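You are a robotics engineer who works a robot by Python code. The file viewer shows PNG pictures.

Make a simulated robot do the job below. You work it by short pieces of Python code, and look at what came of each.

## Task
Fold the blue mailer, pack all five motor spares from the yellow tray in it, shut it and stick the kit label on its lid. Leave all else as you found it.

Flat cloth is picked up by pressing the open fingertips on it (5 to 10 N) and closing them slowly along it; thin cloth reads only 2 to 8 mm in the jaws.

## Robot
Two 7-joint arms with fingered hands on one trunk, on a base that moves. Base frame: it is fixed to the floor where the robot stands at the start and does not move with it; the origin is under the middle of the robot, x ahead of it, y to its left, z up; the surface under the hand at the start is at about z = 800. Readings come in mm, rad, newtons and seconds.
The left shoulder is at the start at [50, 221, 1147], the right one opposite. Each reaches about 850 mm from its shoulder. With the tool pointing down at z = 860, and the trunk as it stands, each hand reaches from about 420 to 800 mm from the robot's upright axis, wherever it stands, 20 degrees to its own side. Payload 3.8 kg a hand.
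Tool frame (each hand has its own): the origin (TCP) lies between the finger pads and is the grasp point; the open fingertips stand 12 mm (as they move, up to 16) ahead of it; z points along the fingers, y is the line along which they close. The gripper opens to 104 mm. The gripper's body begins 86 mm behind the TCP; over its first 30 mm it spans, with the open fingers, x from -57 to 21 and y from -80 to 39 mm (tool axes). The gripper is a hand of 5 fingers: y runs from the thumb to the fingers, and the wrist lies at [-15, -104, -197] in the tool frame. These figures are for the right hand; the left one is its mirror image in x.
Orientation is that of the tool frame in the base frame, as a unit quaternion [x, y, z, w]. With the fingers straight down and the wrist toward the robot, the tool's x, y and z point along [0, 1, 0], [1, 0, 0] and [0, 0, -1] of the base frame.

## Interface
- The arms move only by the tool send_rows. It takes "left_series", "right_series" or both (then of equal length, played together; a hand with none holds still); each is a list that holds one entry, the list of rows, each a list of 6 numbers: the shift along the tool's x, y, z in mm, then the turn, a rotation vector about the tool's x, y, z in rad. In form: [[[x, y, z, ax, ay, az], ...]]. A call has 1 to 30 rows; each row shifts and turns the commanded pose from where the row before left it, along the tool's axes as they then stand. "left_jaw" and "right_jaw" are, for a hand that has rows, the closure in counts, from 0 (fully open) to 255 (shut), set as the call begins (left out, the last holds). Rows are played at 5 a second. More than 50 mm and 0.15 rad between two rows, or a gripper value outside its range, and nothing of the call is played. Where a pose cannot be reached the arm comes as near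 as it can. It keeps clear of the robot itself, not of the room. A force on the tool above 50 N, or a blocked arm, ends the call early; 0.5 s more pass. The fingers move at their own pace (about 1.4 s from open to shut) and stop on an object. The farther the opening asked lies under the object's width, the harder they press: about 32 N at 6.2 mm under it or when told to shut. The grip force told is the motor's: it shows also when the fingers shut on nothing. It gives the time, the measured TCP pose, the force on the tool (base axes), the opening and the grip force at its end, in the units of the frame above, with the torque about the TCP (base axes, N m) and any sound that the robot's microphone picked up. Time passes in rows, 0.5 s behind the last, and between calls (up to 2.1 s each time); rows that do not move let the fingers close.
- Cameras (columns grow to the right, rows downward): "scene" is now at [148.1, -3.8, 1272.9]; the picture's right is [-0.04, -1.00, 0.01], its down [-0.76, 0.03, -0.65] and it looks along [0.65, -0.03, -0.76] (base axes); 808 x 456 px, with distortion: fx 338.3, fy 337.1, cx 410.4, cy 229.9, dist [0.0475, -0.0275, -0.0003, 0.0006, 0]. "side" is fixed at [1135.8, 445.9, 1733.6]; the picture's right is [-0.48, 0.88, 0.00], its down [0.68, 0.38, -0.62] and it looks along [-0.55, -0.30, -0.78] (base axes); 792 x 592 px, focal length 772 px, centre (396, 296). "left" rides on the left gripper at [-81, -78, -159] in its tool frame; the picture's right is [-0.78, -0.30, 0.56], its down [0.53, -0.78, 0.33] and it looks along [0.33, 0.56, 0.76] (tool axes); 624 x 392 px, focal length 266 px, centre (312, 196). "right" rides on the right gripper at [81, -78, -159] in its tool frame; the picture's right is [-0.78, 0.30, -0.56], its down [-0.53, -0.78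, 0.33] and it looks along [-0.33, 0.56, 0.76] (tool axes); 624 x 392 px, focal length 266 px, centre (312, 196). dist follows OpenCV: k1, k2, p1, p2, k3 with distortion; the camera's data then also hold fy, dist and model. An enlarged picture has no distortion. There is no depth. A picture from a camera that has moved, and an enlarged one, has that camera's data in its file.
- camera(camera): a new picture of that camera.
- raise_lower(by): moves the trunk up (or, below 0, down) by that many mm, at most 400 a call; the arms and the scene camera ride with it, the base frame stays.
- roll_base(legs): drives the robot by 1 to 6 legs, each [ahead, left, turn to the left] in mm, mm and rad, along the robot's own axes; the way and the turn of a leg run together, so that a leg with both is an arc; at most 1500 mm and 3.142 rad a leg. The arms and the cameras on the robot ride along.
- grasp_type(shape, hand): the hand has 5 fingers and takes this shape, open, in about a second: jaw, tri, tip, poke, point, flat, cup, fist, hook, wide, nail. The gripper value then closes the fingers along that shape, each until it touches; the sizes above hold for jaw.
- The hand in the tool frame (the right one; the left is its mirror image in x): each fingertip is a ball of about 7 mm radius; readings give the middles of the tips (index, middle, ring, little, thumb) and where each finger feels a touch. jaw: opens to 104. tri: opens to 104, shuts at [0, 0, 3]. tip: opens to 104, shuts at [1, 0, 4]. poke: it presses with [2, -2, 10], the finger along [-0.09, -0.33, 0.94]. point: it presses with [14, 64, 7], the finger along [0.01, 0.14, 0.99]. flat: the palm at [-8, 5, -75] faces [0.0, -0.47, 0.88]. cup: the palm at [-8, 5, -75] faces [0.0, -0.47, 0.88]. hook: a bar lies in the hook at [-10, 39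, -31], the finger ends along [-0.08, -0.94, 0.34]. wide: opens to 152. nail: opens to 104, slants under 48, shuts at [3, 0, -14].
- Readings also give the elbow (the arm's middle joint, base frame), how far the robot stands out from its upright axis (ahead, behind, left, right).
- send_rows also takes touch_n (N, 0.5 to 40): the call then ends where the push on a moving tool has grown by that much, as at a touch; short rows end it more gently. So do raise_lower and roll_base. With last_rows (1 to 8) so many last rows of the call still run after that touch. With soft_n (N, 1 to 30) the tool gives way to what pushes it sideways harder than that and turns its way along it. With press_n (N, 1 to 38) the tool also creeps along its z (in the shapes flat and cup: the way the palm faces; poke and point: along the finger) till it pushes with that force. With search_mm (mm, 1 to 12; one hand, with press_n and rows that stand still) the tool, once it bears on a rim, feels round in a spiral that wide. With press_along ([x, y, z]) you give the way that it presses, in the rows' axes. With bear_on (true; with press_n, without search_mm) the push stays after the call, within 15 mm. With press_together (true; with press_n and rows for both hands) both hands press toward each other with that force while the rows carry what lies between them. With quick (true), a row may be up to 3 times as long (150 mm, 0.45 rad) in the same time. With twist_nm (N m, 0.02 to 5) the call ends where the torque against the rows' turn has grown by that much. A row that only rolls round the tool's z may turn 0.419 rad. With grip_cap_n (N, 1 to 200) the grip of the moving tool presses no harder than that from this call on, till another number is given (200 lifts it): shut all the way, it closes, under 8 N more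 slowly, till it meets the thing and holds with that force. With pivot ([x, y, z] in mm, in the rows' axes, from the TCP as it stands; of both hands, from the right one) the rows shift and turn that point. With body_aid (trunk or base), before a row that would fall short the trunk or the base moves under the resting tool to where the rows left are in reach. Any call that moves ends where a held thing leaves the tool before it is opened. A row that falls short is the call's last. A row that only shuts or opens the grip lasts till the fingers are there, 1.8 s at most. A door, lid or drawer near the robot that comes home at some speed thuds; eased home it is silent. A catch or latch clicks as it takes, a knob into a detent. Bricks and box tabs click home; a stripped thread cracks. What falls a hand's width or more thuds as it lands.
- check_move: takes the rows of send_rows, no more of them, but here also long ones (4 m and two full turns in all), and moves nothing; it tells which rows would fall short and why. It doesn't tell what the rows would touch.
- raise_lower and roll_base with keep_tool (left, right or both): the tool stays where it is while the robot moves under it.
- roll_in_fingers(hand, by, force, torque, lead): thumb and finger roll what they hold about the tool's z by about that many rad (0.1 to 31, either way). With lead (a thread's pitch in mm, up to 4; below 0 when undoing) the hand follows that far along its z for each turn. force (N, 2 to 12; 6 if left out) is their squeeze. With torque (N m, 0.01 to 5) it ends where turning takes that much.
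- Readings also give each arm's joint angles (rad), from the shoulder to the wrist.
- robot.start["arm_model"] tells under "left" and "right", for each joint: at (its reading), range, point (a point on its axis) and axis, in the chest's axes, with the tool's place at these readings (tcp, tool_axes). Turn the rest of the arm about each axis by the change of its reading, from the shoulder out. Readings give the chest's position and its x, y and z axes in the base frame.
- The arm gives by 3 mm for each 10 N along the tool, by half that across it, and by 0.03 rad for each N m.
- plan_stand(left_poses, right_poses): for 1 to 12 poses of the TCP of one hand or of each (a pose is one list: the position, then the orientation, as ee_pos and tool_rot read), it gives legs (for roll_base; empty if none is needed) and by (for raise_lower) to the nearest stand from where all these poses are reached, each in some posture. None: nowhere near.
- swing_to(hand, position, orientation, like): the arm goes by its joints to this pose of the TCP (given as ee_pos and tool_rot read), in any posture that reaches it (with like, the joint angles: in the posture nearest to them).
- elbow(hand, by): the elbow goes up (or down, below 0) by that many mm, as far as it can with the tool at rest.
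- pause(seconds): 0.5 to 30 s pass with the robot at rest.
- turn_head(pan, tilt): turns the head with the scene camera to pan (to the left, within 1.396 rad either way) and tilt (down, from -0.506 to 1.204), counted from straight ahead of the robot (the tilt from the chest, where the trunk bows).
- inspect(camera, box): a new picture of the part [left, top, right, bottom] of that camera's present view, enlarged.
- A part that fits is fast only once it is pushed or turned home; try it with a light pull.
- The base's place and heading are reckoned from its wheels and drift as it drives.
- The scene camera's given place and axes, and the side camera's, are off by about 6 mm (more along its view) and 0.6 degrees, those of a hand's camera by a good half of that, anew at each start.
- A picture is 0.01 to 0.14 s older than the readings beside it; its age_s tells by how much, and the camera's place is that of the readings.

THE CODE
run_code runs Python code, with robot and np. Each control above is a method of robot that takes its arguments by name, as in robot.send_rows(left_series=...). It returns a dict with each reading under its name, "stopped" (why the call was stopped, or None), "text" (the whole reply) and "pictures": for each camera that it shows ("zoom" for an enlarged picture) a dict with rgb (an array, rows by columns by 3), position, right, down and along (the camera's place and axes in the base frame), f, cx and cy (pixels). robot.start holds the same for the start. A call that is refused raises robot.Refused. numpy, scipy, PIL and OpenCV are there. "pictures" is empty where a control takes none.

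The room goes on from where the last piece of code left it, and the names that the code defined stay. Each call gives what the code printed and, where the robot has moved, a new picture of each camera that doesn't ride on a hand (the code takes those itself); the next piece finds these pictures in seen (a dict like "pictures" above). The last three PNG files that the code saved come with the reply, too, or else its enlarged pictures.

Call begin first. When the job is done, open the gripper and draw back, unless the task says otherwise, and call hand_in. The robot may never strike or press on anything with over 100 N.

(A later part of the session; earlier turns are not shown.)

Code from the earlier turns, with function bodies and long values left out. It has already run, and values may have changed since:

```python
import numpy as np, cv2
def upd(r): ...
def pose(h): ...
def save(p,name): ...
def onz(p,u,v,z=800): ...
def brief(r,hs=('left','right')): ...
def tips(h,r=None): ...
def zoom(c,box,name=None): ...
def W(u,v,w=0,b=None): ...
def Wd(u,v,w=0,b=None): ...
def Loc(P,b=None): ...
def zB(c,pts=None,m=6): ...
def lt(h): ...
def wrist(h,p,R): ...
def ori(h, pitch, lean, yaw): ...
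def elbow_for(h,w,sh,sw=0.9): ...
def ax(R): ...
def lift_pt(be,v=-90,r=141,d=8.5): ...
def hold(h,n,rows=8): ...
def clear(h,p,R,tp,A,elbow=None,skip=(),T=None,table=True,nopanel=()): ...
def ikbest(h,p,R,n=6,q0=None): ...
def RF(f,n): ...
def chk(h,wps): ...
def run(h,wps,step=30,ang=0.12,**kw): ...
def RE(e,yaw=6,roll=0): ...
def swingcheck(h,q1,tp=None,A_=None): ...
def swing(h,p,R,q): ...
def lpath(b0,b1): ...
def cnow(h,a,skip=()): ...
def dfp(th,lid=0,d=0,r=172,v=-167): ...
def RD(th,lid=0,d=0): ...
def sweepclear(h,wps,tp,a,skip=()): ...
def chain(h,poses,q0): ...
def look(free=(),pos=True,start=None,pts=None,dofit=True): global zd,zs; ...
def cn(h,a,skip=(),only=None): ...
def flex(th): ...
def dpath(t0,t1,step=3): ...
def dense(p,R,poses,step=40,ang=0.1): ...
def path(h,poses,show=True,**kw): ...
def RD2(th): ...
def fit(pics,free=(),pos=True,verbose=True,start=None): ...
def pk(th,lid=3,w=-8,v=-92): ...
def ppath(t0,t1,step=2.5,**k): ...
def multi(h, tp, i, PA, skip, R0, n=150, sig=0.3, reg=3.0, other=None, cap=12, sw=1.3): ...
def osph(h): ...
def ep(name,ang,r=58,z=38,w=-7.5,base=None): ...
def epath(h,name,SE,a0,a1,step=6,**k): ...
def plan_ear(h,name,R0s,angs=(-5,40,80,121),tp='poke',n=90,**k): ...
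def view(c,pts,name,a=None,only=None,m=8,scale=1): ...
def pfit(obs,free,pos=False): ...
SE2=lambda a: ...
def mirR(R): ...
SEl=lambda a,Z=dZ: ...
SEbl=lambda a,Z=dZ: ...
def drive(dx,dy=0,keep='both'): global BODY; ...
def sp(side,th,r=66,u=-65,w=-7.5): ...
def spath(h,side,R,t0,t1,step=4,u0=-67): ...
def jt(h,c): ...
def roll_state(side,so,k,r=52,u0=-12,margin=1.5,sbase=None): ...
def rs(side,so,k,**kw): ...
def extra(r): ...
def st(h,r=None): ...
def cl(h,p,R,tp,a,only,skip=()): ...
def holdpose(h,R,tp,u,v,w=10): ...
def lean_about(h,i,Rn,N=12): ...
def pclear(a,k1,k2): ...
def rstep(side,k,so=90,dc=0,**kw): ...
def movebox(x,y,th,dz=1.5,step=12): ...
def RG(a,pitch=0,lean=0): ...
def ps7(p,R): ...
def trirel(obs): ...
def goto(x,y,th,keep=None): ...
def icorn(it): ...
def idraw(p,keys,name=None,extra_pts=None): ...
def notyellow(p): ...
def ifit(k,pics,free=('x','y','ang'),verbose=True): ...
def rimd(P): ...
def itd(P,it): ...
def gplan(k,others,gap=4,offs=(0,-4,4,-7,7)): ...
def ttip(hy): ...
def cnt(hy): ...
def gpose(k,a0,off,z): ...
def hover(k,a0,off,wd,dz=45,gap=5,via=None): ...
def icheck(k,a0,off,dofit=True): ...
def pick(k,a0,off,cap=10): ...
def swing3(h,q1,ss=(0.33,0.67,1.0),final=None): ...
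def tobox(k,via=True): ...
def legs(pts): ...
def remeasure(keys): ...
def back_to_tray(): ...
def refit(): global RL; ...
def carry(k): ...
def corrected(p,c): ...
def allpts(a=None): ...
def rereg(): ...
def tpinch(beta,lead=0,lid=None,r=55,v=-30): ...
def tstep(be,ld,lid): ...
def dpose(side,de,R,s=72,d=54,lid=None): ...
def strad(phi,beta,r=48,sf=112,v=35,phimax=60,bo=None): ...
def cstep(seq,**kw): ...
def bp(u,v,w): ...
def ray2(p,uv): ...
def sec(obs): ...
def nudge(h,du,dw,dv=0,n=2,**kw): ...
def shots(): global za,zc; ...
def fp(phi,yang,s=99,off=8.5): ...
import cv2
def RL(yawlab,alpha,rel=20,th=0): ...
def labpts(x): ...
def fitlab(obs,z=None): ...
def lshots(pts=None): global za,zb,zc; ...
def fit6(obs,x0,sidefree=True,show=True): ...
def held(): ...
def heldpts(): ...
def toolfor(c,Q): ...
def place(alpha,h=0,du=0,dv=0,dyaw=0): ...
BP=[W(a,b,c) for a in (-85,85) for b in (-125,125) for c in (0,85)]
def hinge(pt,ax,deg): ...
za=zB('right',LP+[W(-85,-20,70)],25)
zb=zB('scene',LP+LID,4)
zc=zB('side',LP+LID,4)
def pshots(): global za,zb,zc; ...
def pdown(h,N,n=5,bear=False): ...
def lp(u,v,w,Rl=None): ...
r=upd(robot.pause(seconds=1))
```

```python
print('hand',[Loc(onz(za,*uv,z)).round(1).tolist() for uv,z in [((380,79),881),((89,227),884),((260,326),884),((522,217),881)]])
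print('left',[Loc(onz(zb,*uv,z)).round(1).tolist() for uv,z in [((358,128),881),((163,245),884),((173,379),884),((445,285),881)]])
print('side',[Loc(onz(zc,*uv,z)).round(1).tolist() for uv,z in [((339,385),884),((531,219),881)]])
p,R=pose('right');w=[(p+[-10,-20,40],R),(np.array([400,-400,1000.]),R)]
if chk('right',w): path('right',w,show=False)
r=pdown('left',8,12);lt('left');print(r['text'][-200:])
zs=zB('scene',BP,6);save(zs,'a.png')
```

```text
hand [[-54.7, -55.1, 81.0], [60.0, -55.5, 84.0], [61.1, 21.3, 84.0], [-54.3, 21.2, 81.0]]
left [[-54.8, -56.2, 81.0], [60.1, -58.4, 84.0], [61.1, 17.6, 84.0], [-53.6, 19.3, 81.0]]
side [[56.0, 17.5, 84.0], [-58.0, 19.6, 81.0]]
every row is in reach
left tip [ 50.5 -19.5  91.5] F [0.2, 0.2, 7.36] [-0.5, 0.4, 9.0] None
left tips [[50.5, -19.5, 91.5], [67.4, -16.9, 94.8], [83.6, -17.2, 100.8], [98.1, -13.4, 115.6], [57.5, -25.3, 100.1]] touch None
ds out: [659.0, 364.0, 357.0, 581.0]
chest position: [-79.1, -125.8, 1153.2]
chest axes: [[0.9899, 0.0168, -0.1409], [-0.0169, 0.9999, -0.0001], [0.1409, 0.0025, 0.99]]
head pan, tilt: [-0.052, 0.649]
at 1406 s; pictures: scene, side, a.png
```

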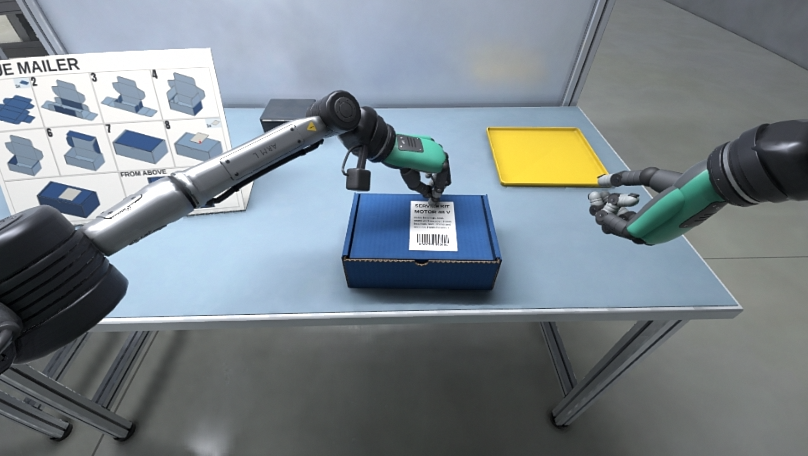

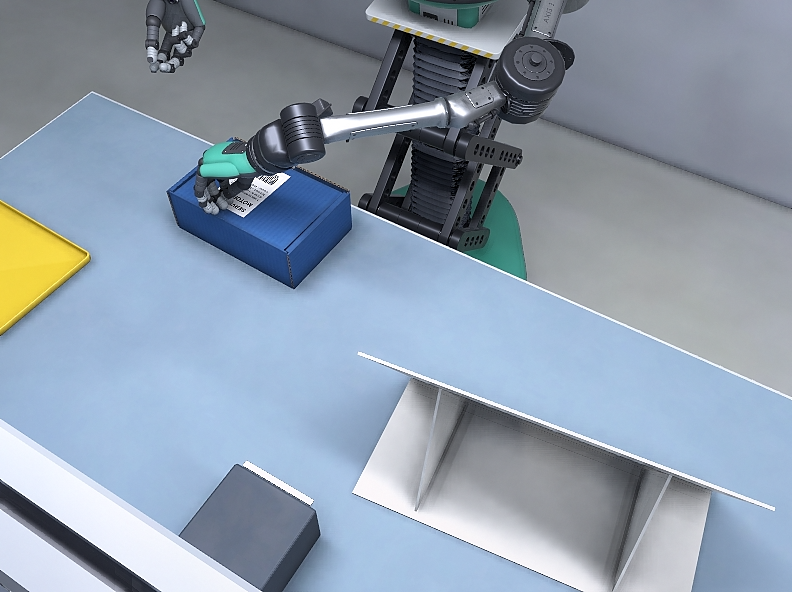

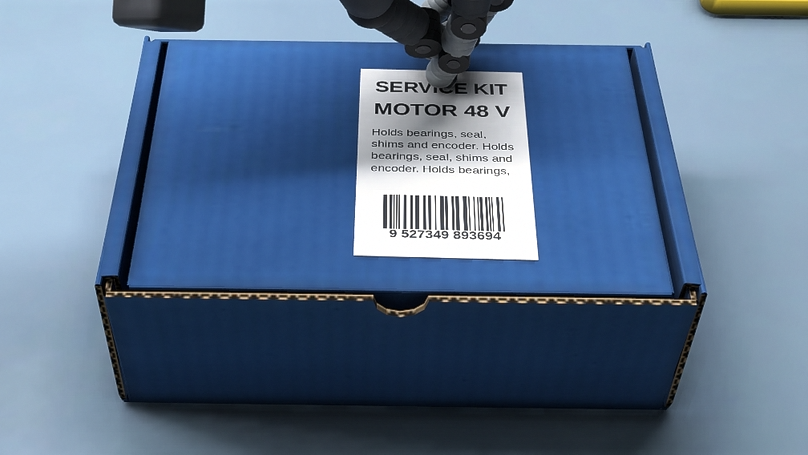

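```python
def lidw(u): return 82.3+0.03*u
def dab(u,v,N=10):
    p,R=pose('left');t=Loc(np.array(tips('left'))[0])
    path('left',[lp(t[0],t[1],lidw(t[0])+12),lp(u,v,lidw(u)+12),lp(u,v,lidw(u)+5)],show=False)
    p,R=pose('left');row=[float(x) for x in R.inv().apply([0,0,-1.5])]+[0,0,0]
    r=upd(robot.send_rows(left_series=[[row]*8],touch_n=3))
    r=pdown('left',N,10)
    return r
for u,v in [(2,-19),(26,-19),(-22,-19),(-45,-19)]: dab(u,v)
zs=zB('scene',BP,6);save(zs,'a.png')
```

```text
left tip [  0.1 -17.7  89.7] F [0.01, -0.21, 8.65] [0.3, -0.3, 10.1] None
left tip [ 28.2 -18.9  90.7] F [-0.09, -0.32, 8.88] [0.0, 0.6, 10.0] None
left tip [-23.3 -20.8  89.2] F [-0.24, 0.57, 8.96] [0.4, 0.4, 10.5] None
left tip [-44.5 -17.4  88.4] F [-0.2, 0.4, 8.63] [1.0, 1.0, 9.3] None
at 1423 s; pictures: scene, side, a.png
```

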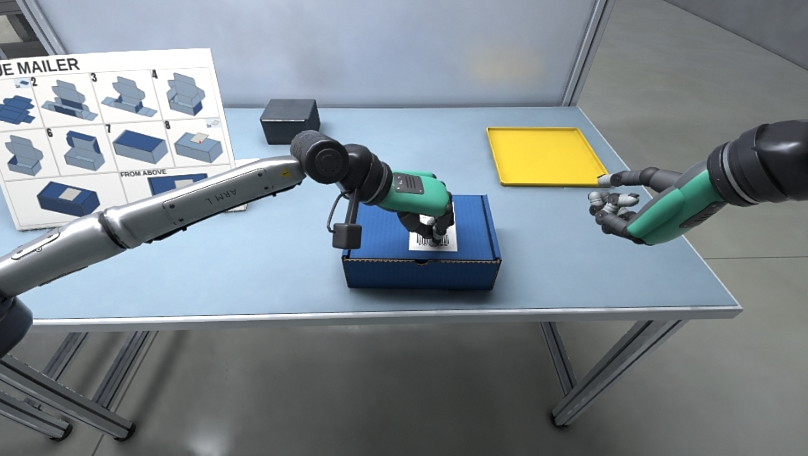

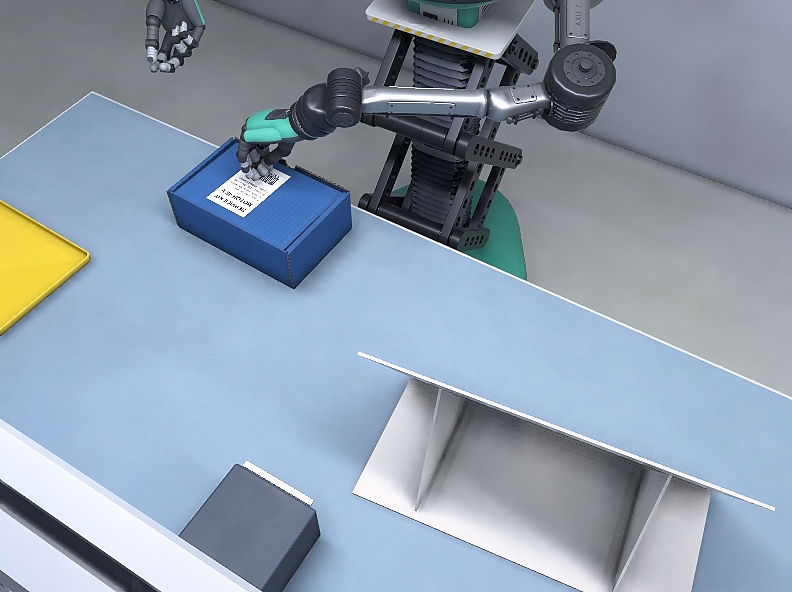

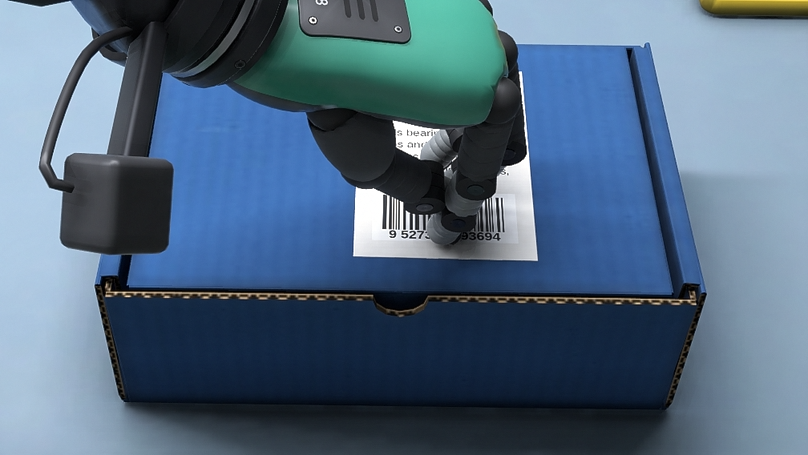

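```python
for u,v in [(-45,-46),(-22,-46),(2,-46),(26,-46),(48,-46),(48,7),(26,7),(2,7),(-22,7),(-45,7)]: dab(u,v)
r=nudge('left',0,15,n=2);r=nudge('left',0,50,dv=60,n=3)
zs=zB('scene',BP,6);save(zs,'a.png');zd=zB('side',BP,6);save(zd,'b.png')
```

```text
left tip [-42.6 -46.3  88. ] F [0.34, 0.63, 8.72] [0.0, 0.5, 10.5] None
left tip [-24.1 -45.3  89.1] F [0.26, 0.46, 8.66] [0.4, -1.1, 9.9] None
left tip [  3.8 -47.3  90.6] F [0.07, 0.83, 8.82] [-1.0, -0.8, 7.8] None
left tip [ 24.6 -45.3  90.1] F [-0.03, -0.53, 8.92] [-0.3, 0.5, 10.2] None
left tip [ 47.3 -45.8  90.9] F [0.3, 0.98, 8.85] [1.2, 0.1, 10.7] None
left tip [50.6  6.6 91.2] F [-0.08, 0.98, 8.49] [-0.3, 0.5, 10.2] None
left tip [24.4  5.5 91.2] F [0.17, -0.04, 9.06] [0.2, -0.7, 10.3] None
left tip [ 1.7  6.8 90.3] F [-0.17, 0.99, 8.9] [-0.5, 1.7, 10.1] None
left tip [-23.4   7.   88.5] F [-1.02, 0.08, 8.8] [0.4, 0.2, 10.8] None
left tip [-43.7   7.7  88.2] F [-0.08, 0.74, 8.87] [0.4, 1.5, 9.4] None
left [-36.3  10.2 102.4] F [0.2, 0.5, -0.2] w 0.2 g 29.6 []  []
left [-36.2  69.9 151.9] F [0.2, 0.5, -0.2] w 0.2 g 30.3 []  []
at 1468 s; pictures: scene, side, a.png, b.png
```

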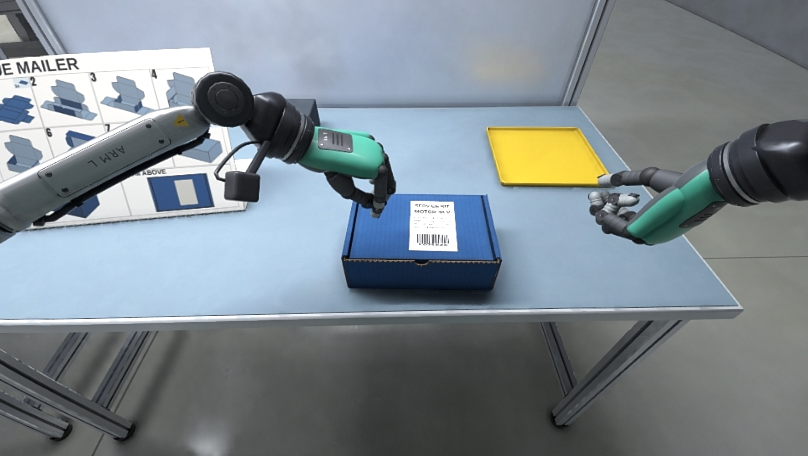

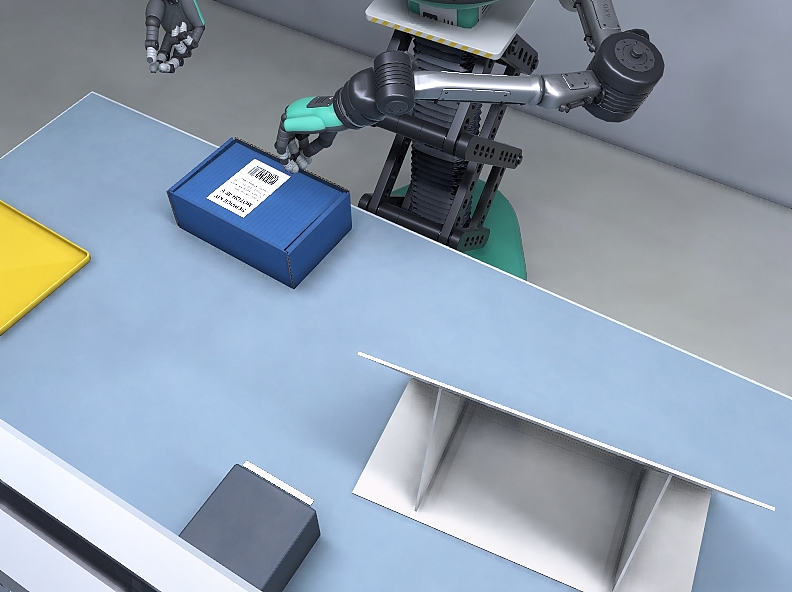

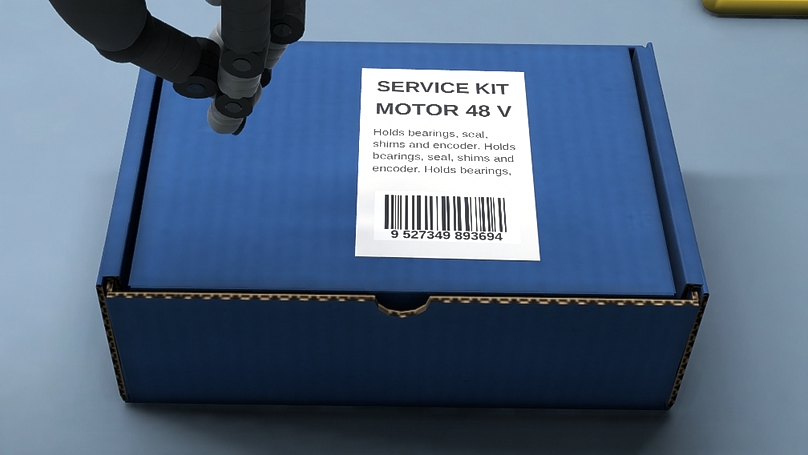

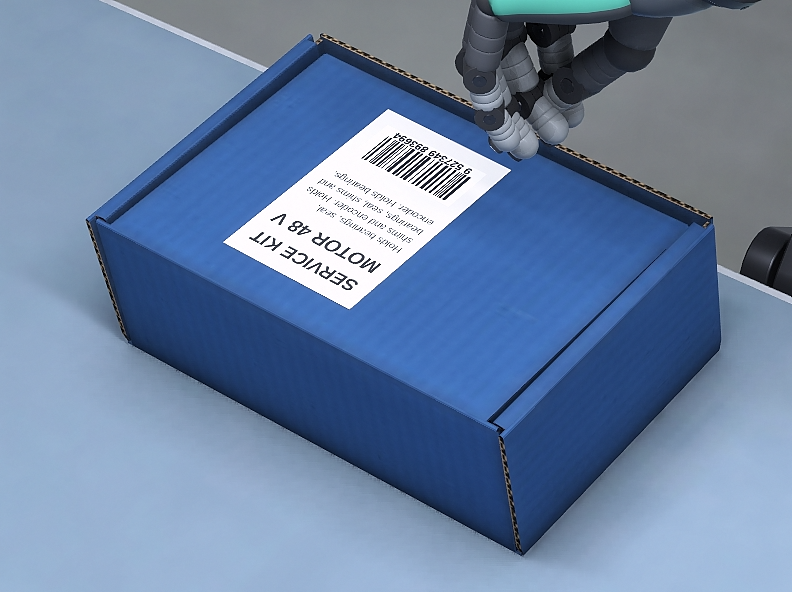

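```python
def labrel():
    z=zoom('side',[160,130,360,280]);g=z['rgb'].astype(int)
    white=((g.min(2)>190)).astype(np.uint8);white=cv2.morphologyEx(white,cv2.MORPH_OPEN,np.ones((7,7),np.uint8))
    blue=((g[...,2]-g[...,0]>55)&(g[...,0]<110)).astype(np.uint8)
    return z,white,blue
r=nudge('left',0,10,dv=120,n=4)
t0=labrel();save(t0[0],'a.png')
path('left',[lp(2,-19,130),lp(2,-19,lidw(2)+5)],show=False)
p,R=pose('left');row=[float(x) for x in R.inv().apply([0,0,-1.5])]+[0,0,0]
r=upd(robot.send_rows(left_series=[[row]*8],touch_n=1.5));r=pdown('left',2.5,5)
p,R=pose('left');row=[float(x) for x in R.inv().apply(Wd(1,0,0))]+[0,0,0]
r=upd(robot.send_rows(left_series=[[row]*8+[[0]*6]*2],press_n=2.5,press_along=[float(x) for x in R.inv().apply([0,0,-1])]));lt('left');print(r.get('left_mean force'))
r=nudge('left',0,15,n=2);r=nudge('left',-40,60,dv=200,n=6)
t1=labrel();save(t1[0],'b.png')
from PIL import Image
Image.fromarray(np.abs(t0[0]['rgb'].astype(int)-t1[0]['rgb'].astype(int)).clip(0,255).astype(np.uint8)).save('c.png')
```

```text
left [-37.8 190.4 163.4] F [0.0, -0.2, -0.3] w 0.2 g 29.6 []  []
left tip [  3.2 -18.4  89.2] F [-0.21, 0.1, 1.71] [-0.8, -0.1, 2.5] None
left tips [[11.7, -19.2, 90.4], [28.3, -15.1, 94.4], [44.8, -17.0, 99.5], [59.4, -13.5, 114.3], [18.7, -25.1, 98.9]] touch None
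[-0.96, 0.07, 2.69]
left [ 19.  -17.5 108.2] F [0.2, 0.0, -0.3] w 0.2 g 30.1 []  []
left [-21.6 182.9 169.1] F [0.8, 0.3, 0.1] w 0.2 g 30.6 []  []
at 1479 s; pictures: scene, side, a.png, b.png, c.png
```

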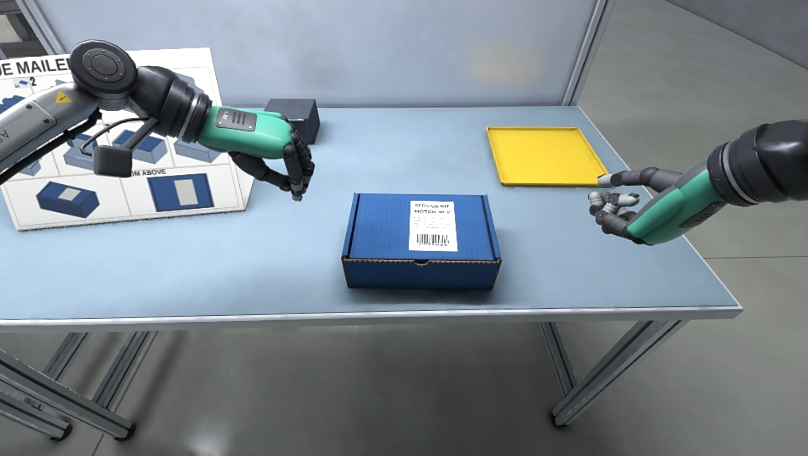

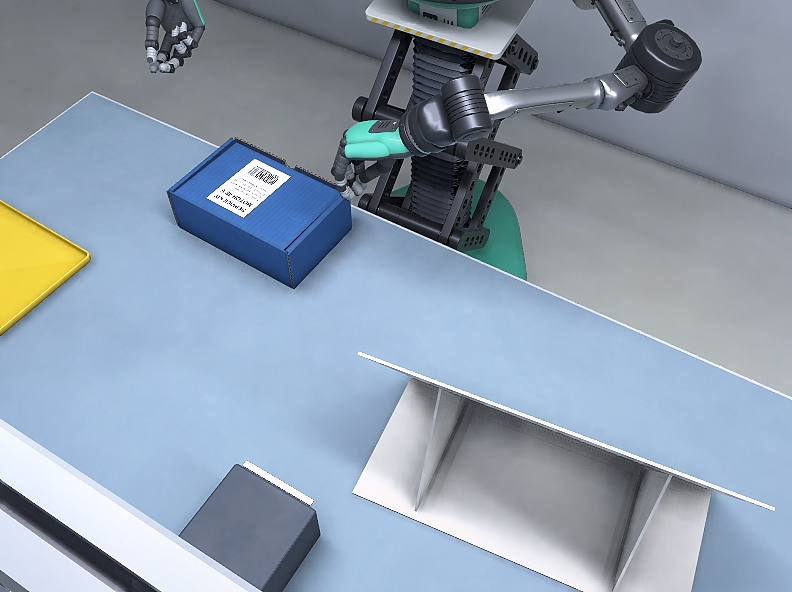

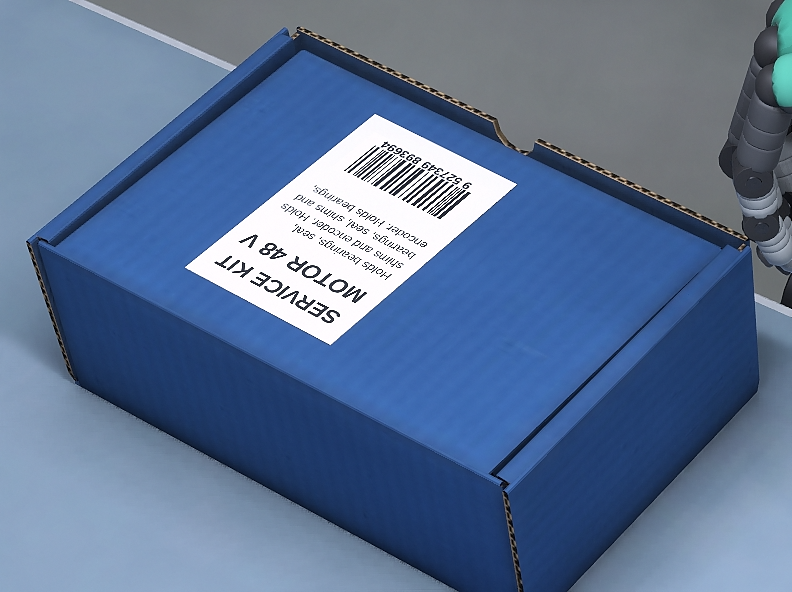

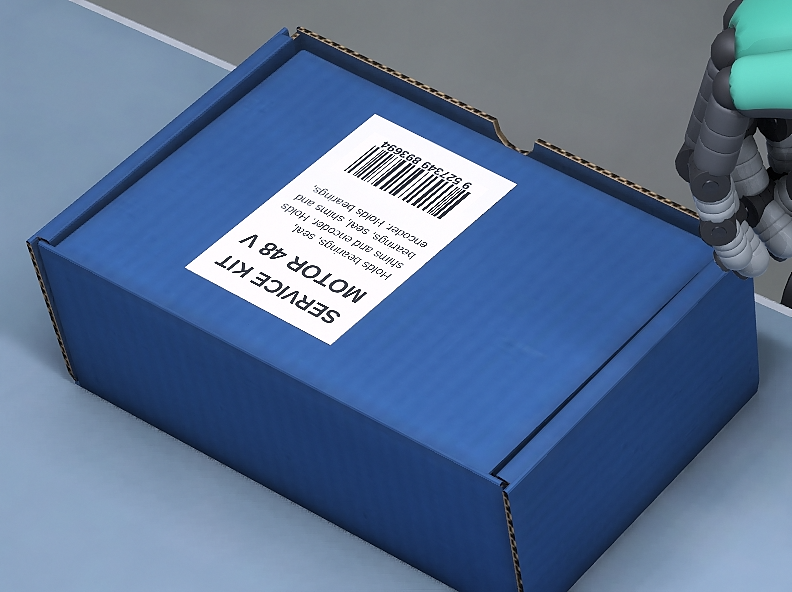

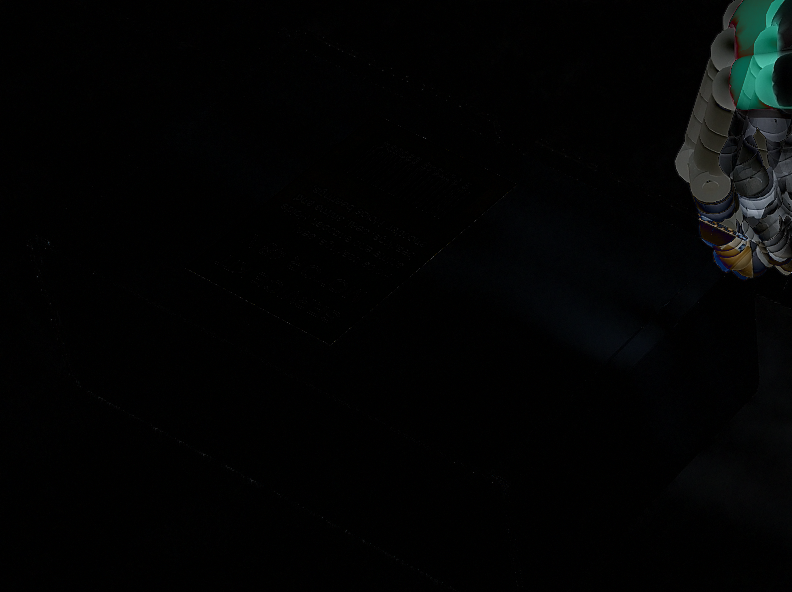

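```python
w2=[(np.array([300,130,1000.]),ori('left',5,0,25))]
if chk('left',w2): path('left',w2,show=False)
r=upd(robot.send_rows(left_series=[[[0]*6]*8],right_series=[[[0]*6]*8],left_jaw=0,right_jaw=0))
legs([(-220,-124)])
r=upd(robot.pause(seconds=10));brief(r,['left','right'])
t2=labrel();save(t2[0],'a.png')
s0=robot.start['pictures']['side']['rgb'];s1=robot.camera(camera='side')['pictures']['side']['rgb']
Image.fromarray(s0).save('b.png');Image.fromarray(np.abs(s0.astype(int)-s1.astype(int)).clip(0,255).astype(np.uint8)).save('c.png')
```

```text
every row is in reach
base [-222.4, -127.1, 0.018] None
t=1499.3 stop=None
 left p=[165.8, 132.3, 998.6] q=[0.981, 0.188, 0.008, 0.043] F=[0.3, -1.0, 0.0] w=101.5 g=0.1
 right p=[265.3, -398.6, 1001.4] q=[0.624, -0.524, 0.288, -0.503] F=[-0.4, 0.0, 0.0] w=96.9 g=0.0
at 1501 s; pictures: scene, side, a.png, b.png, c.png
```

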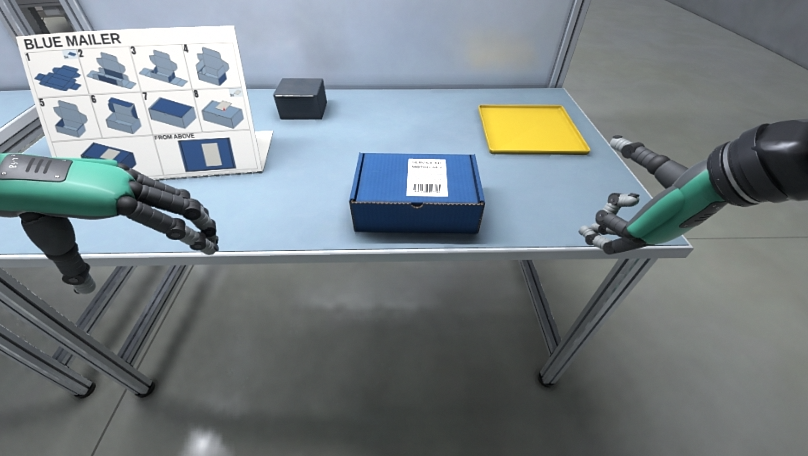

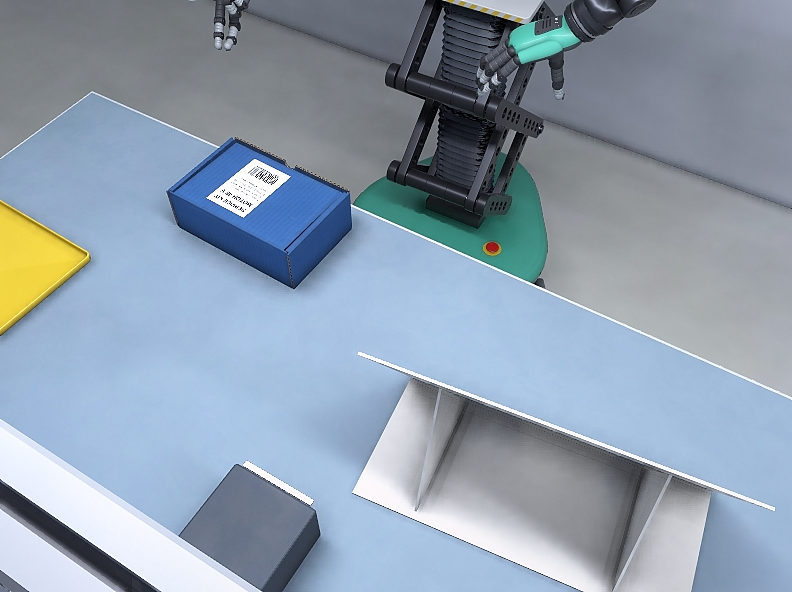

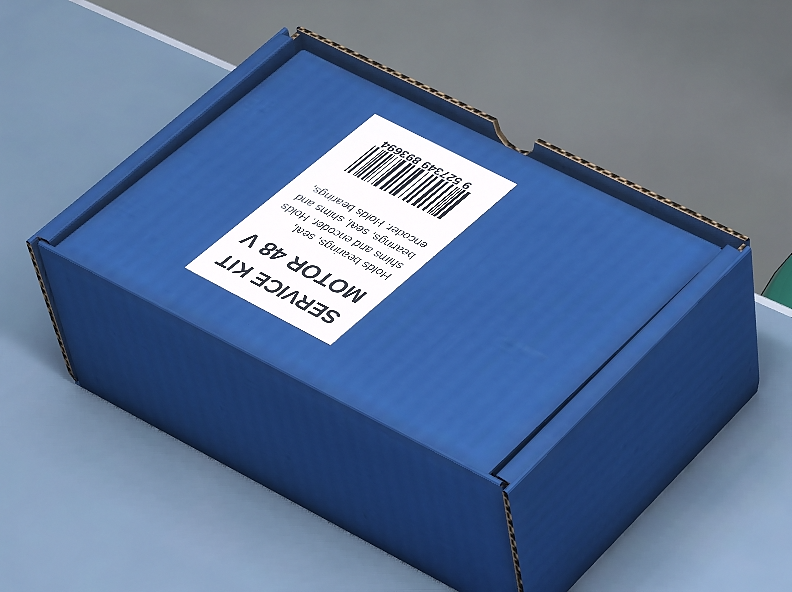

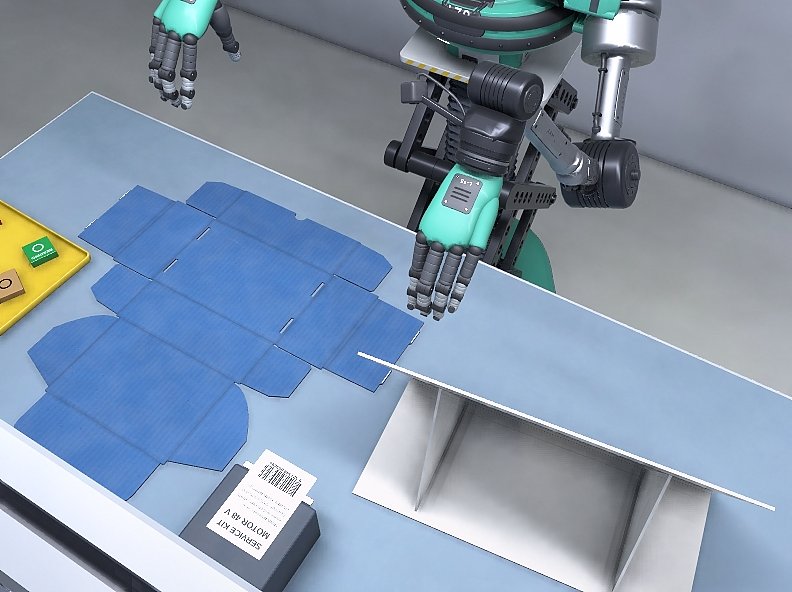

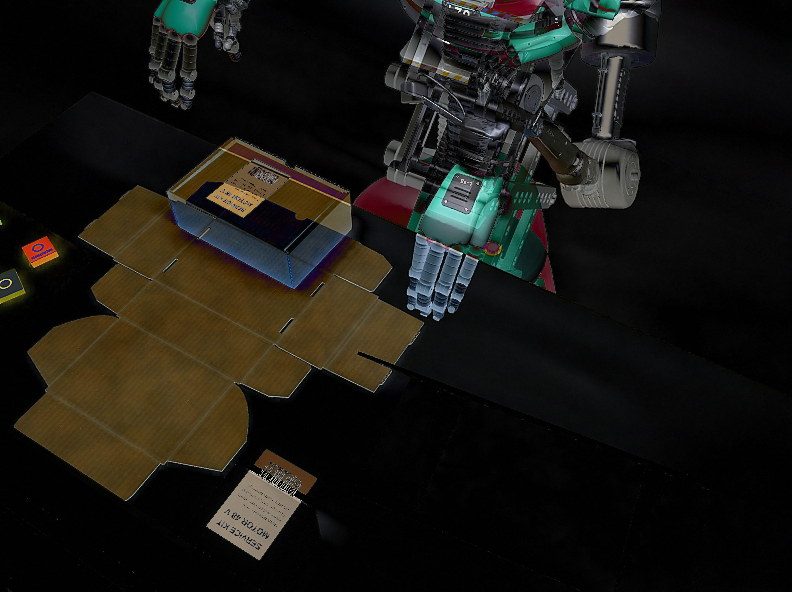

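Request:
hand_in()

```text
Handed in.
```

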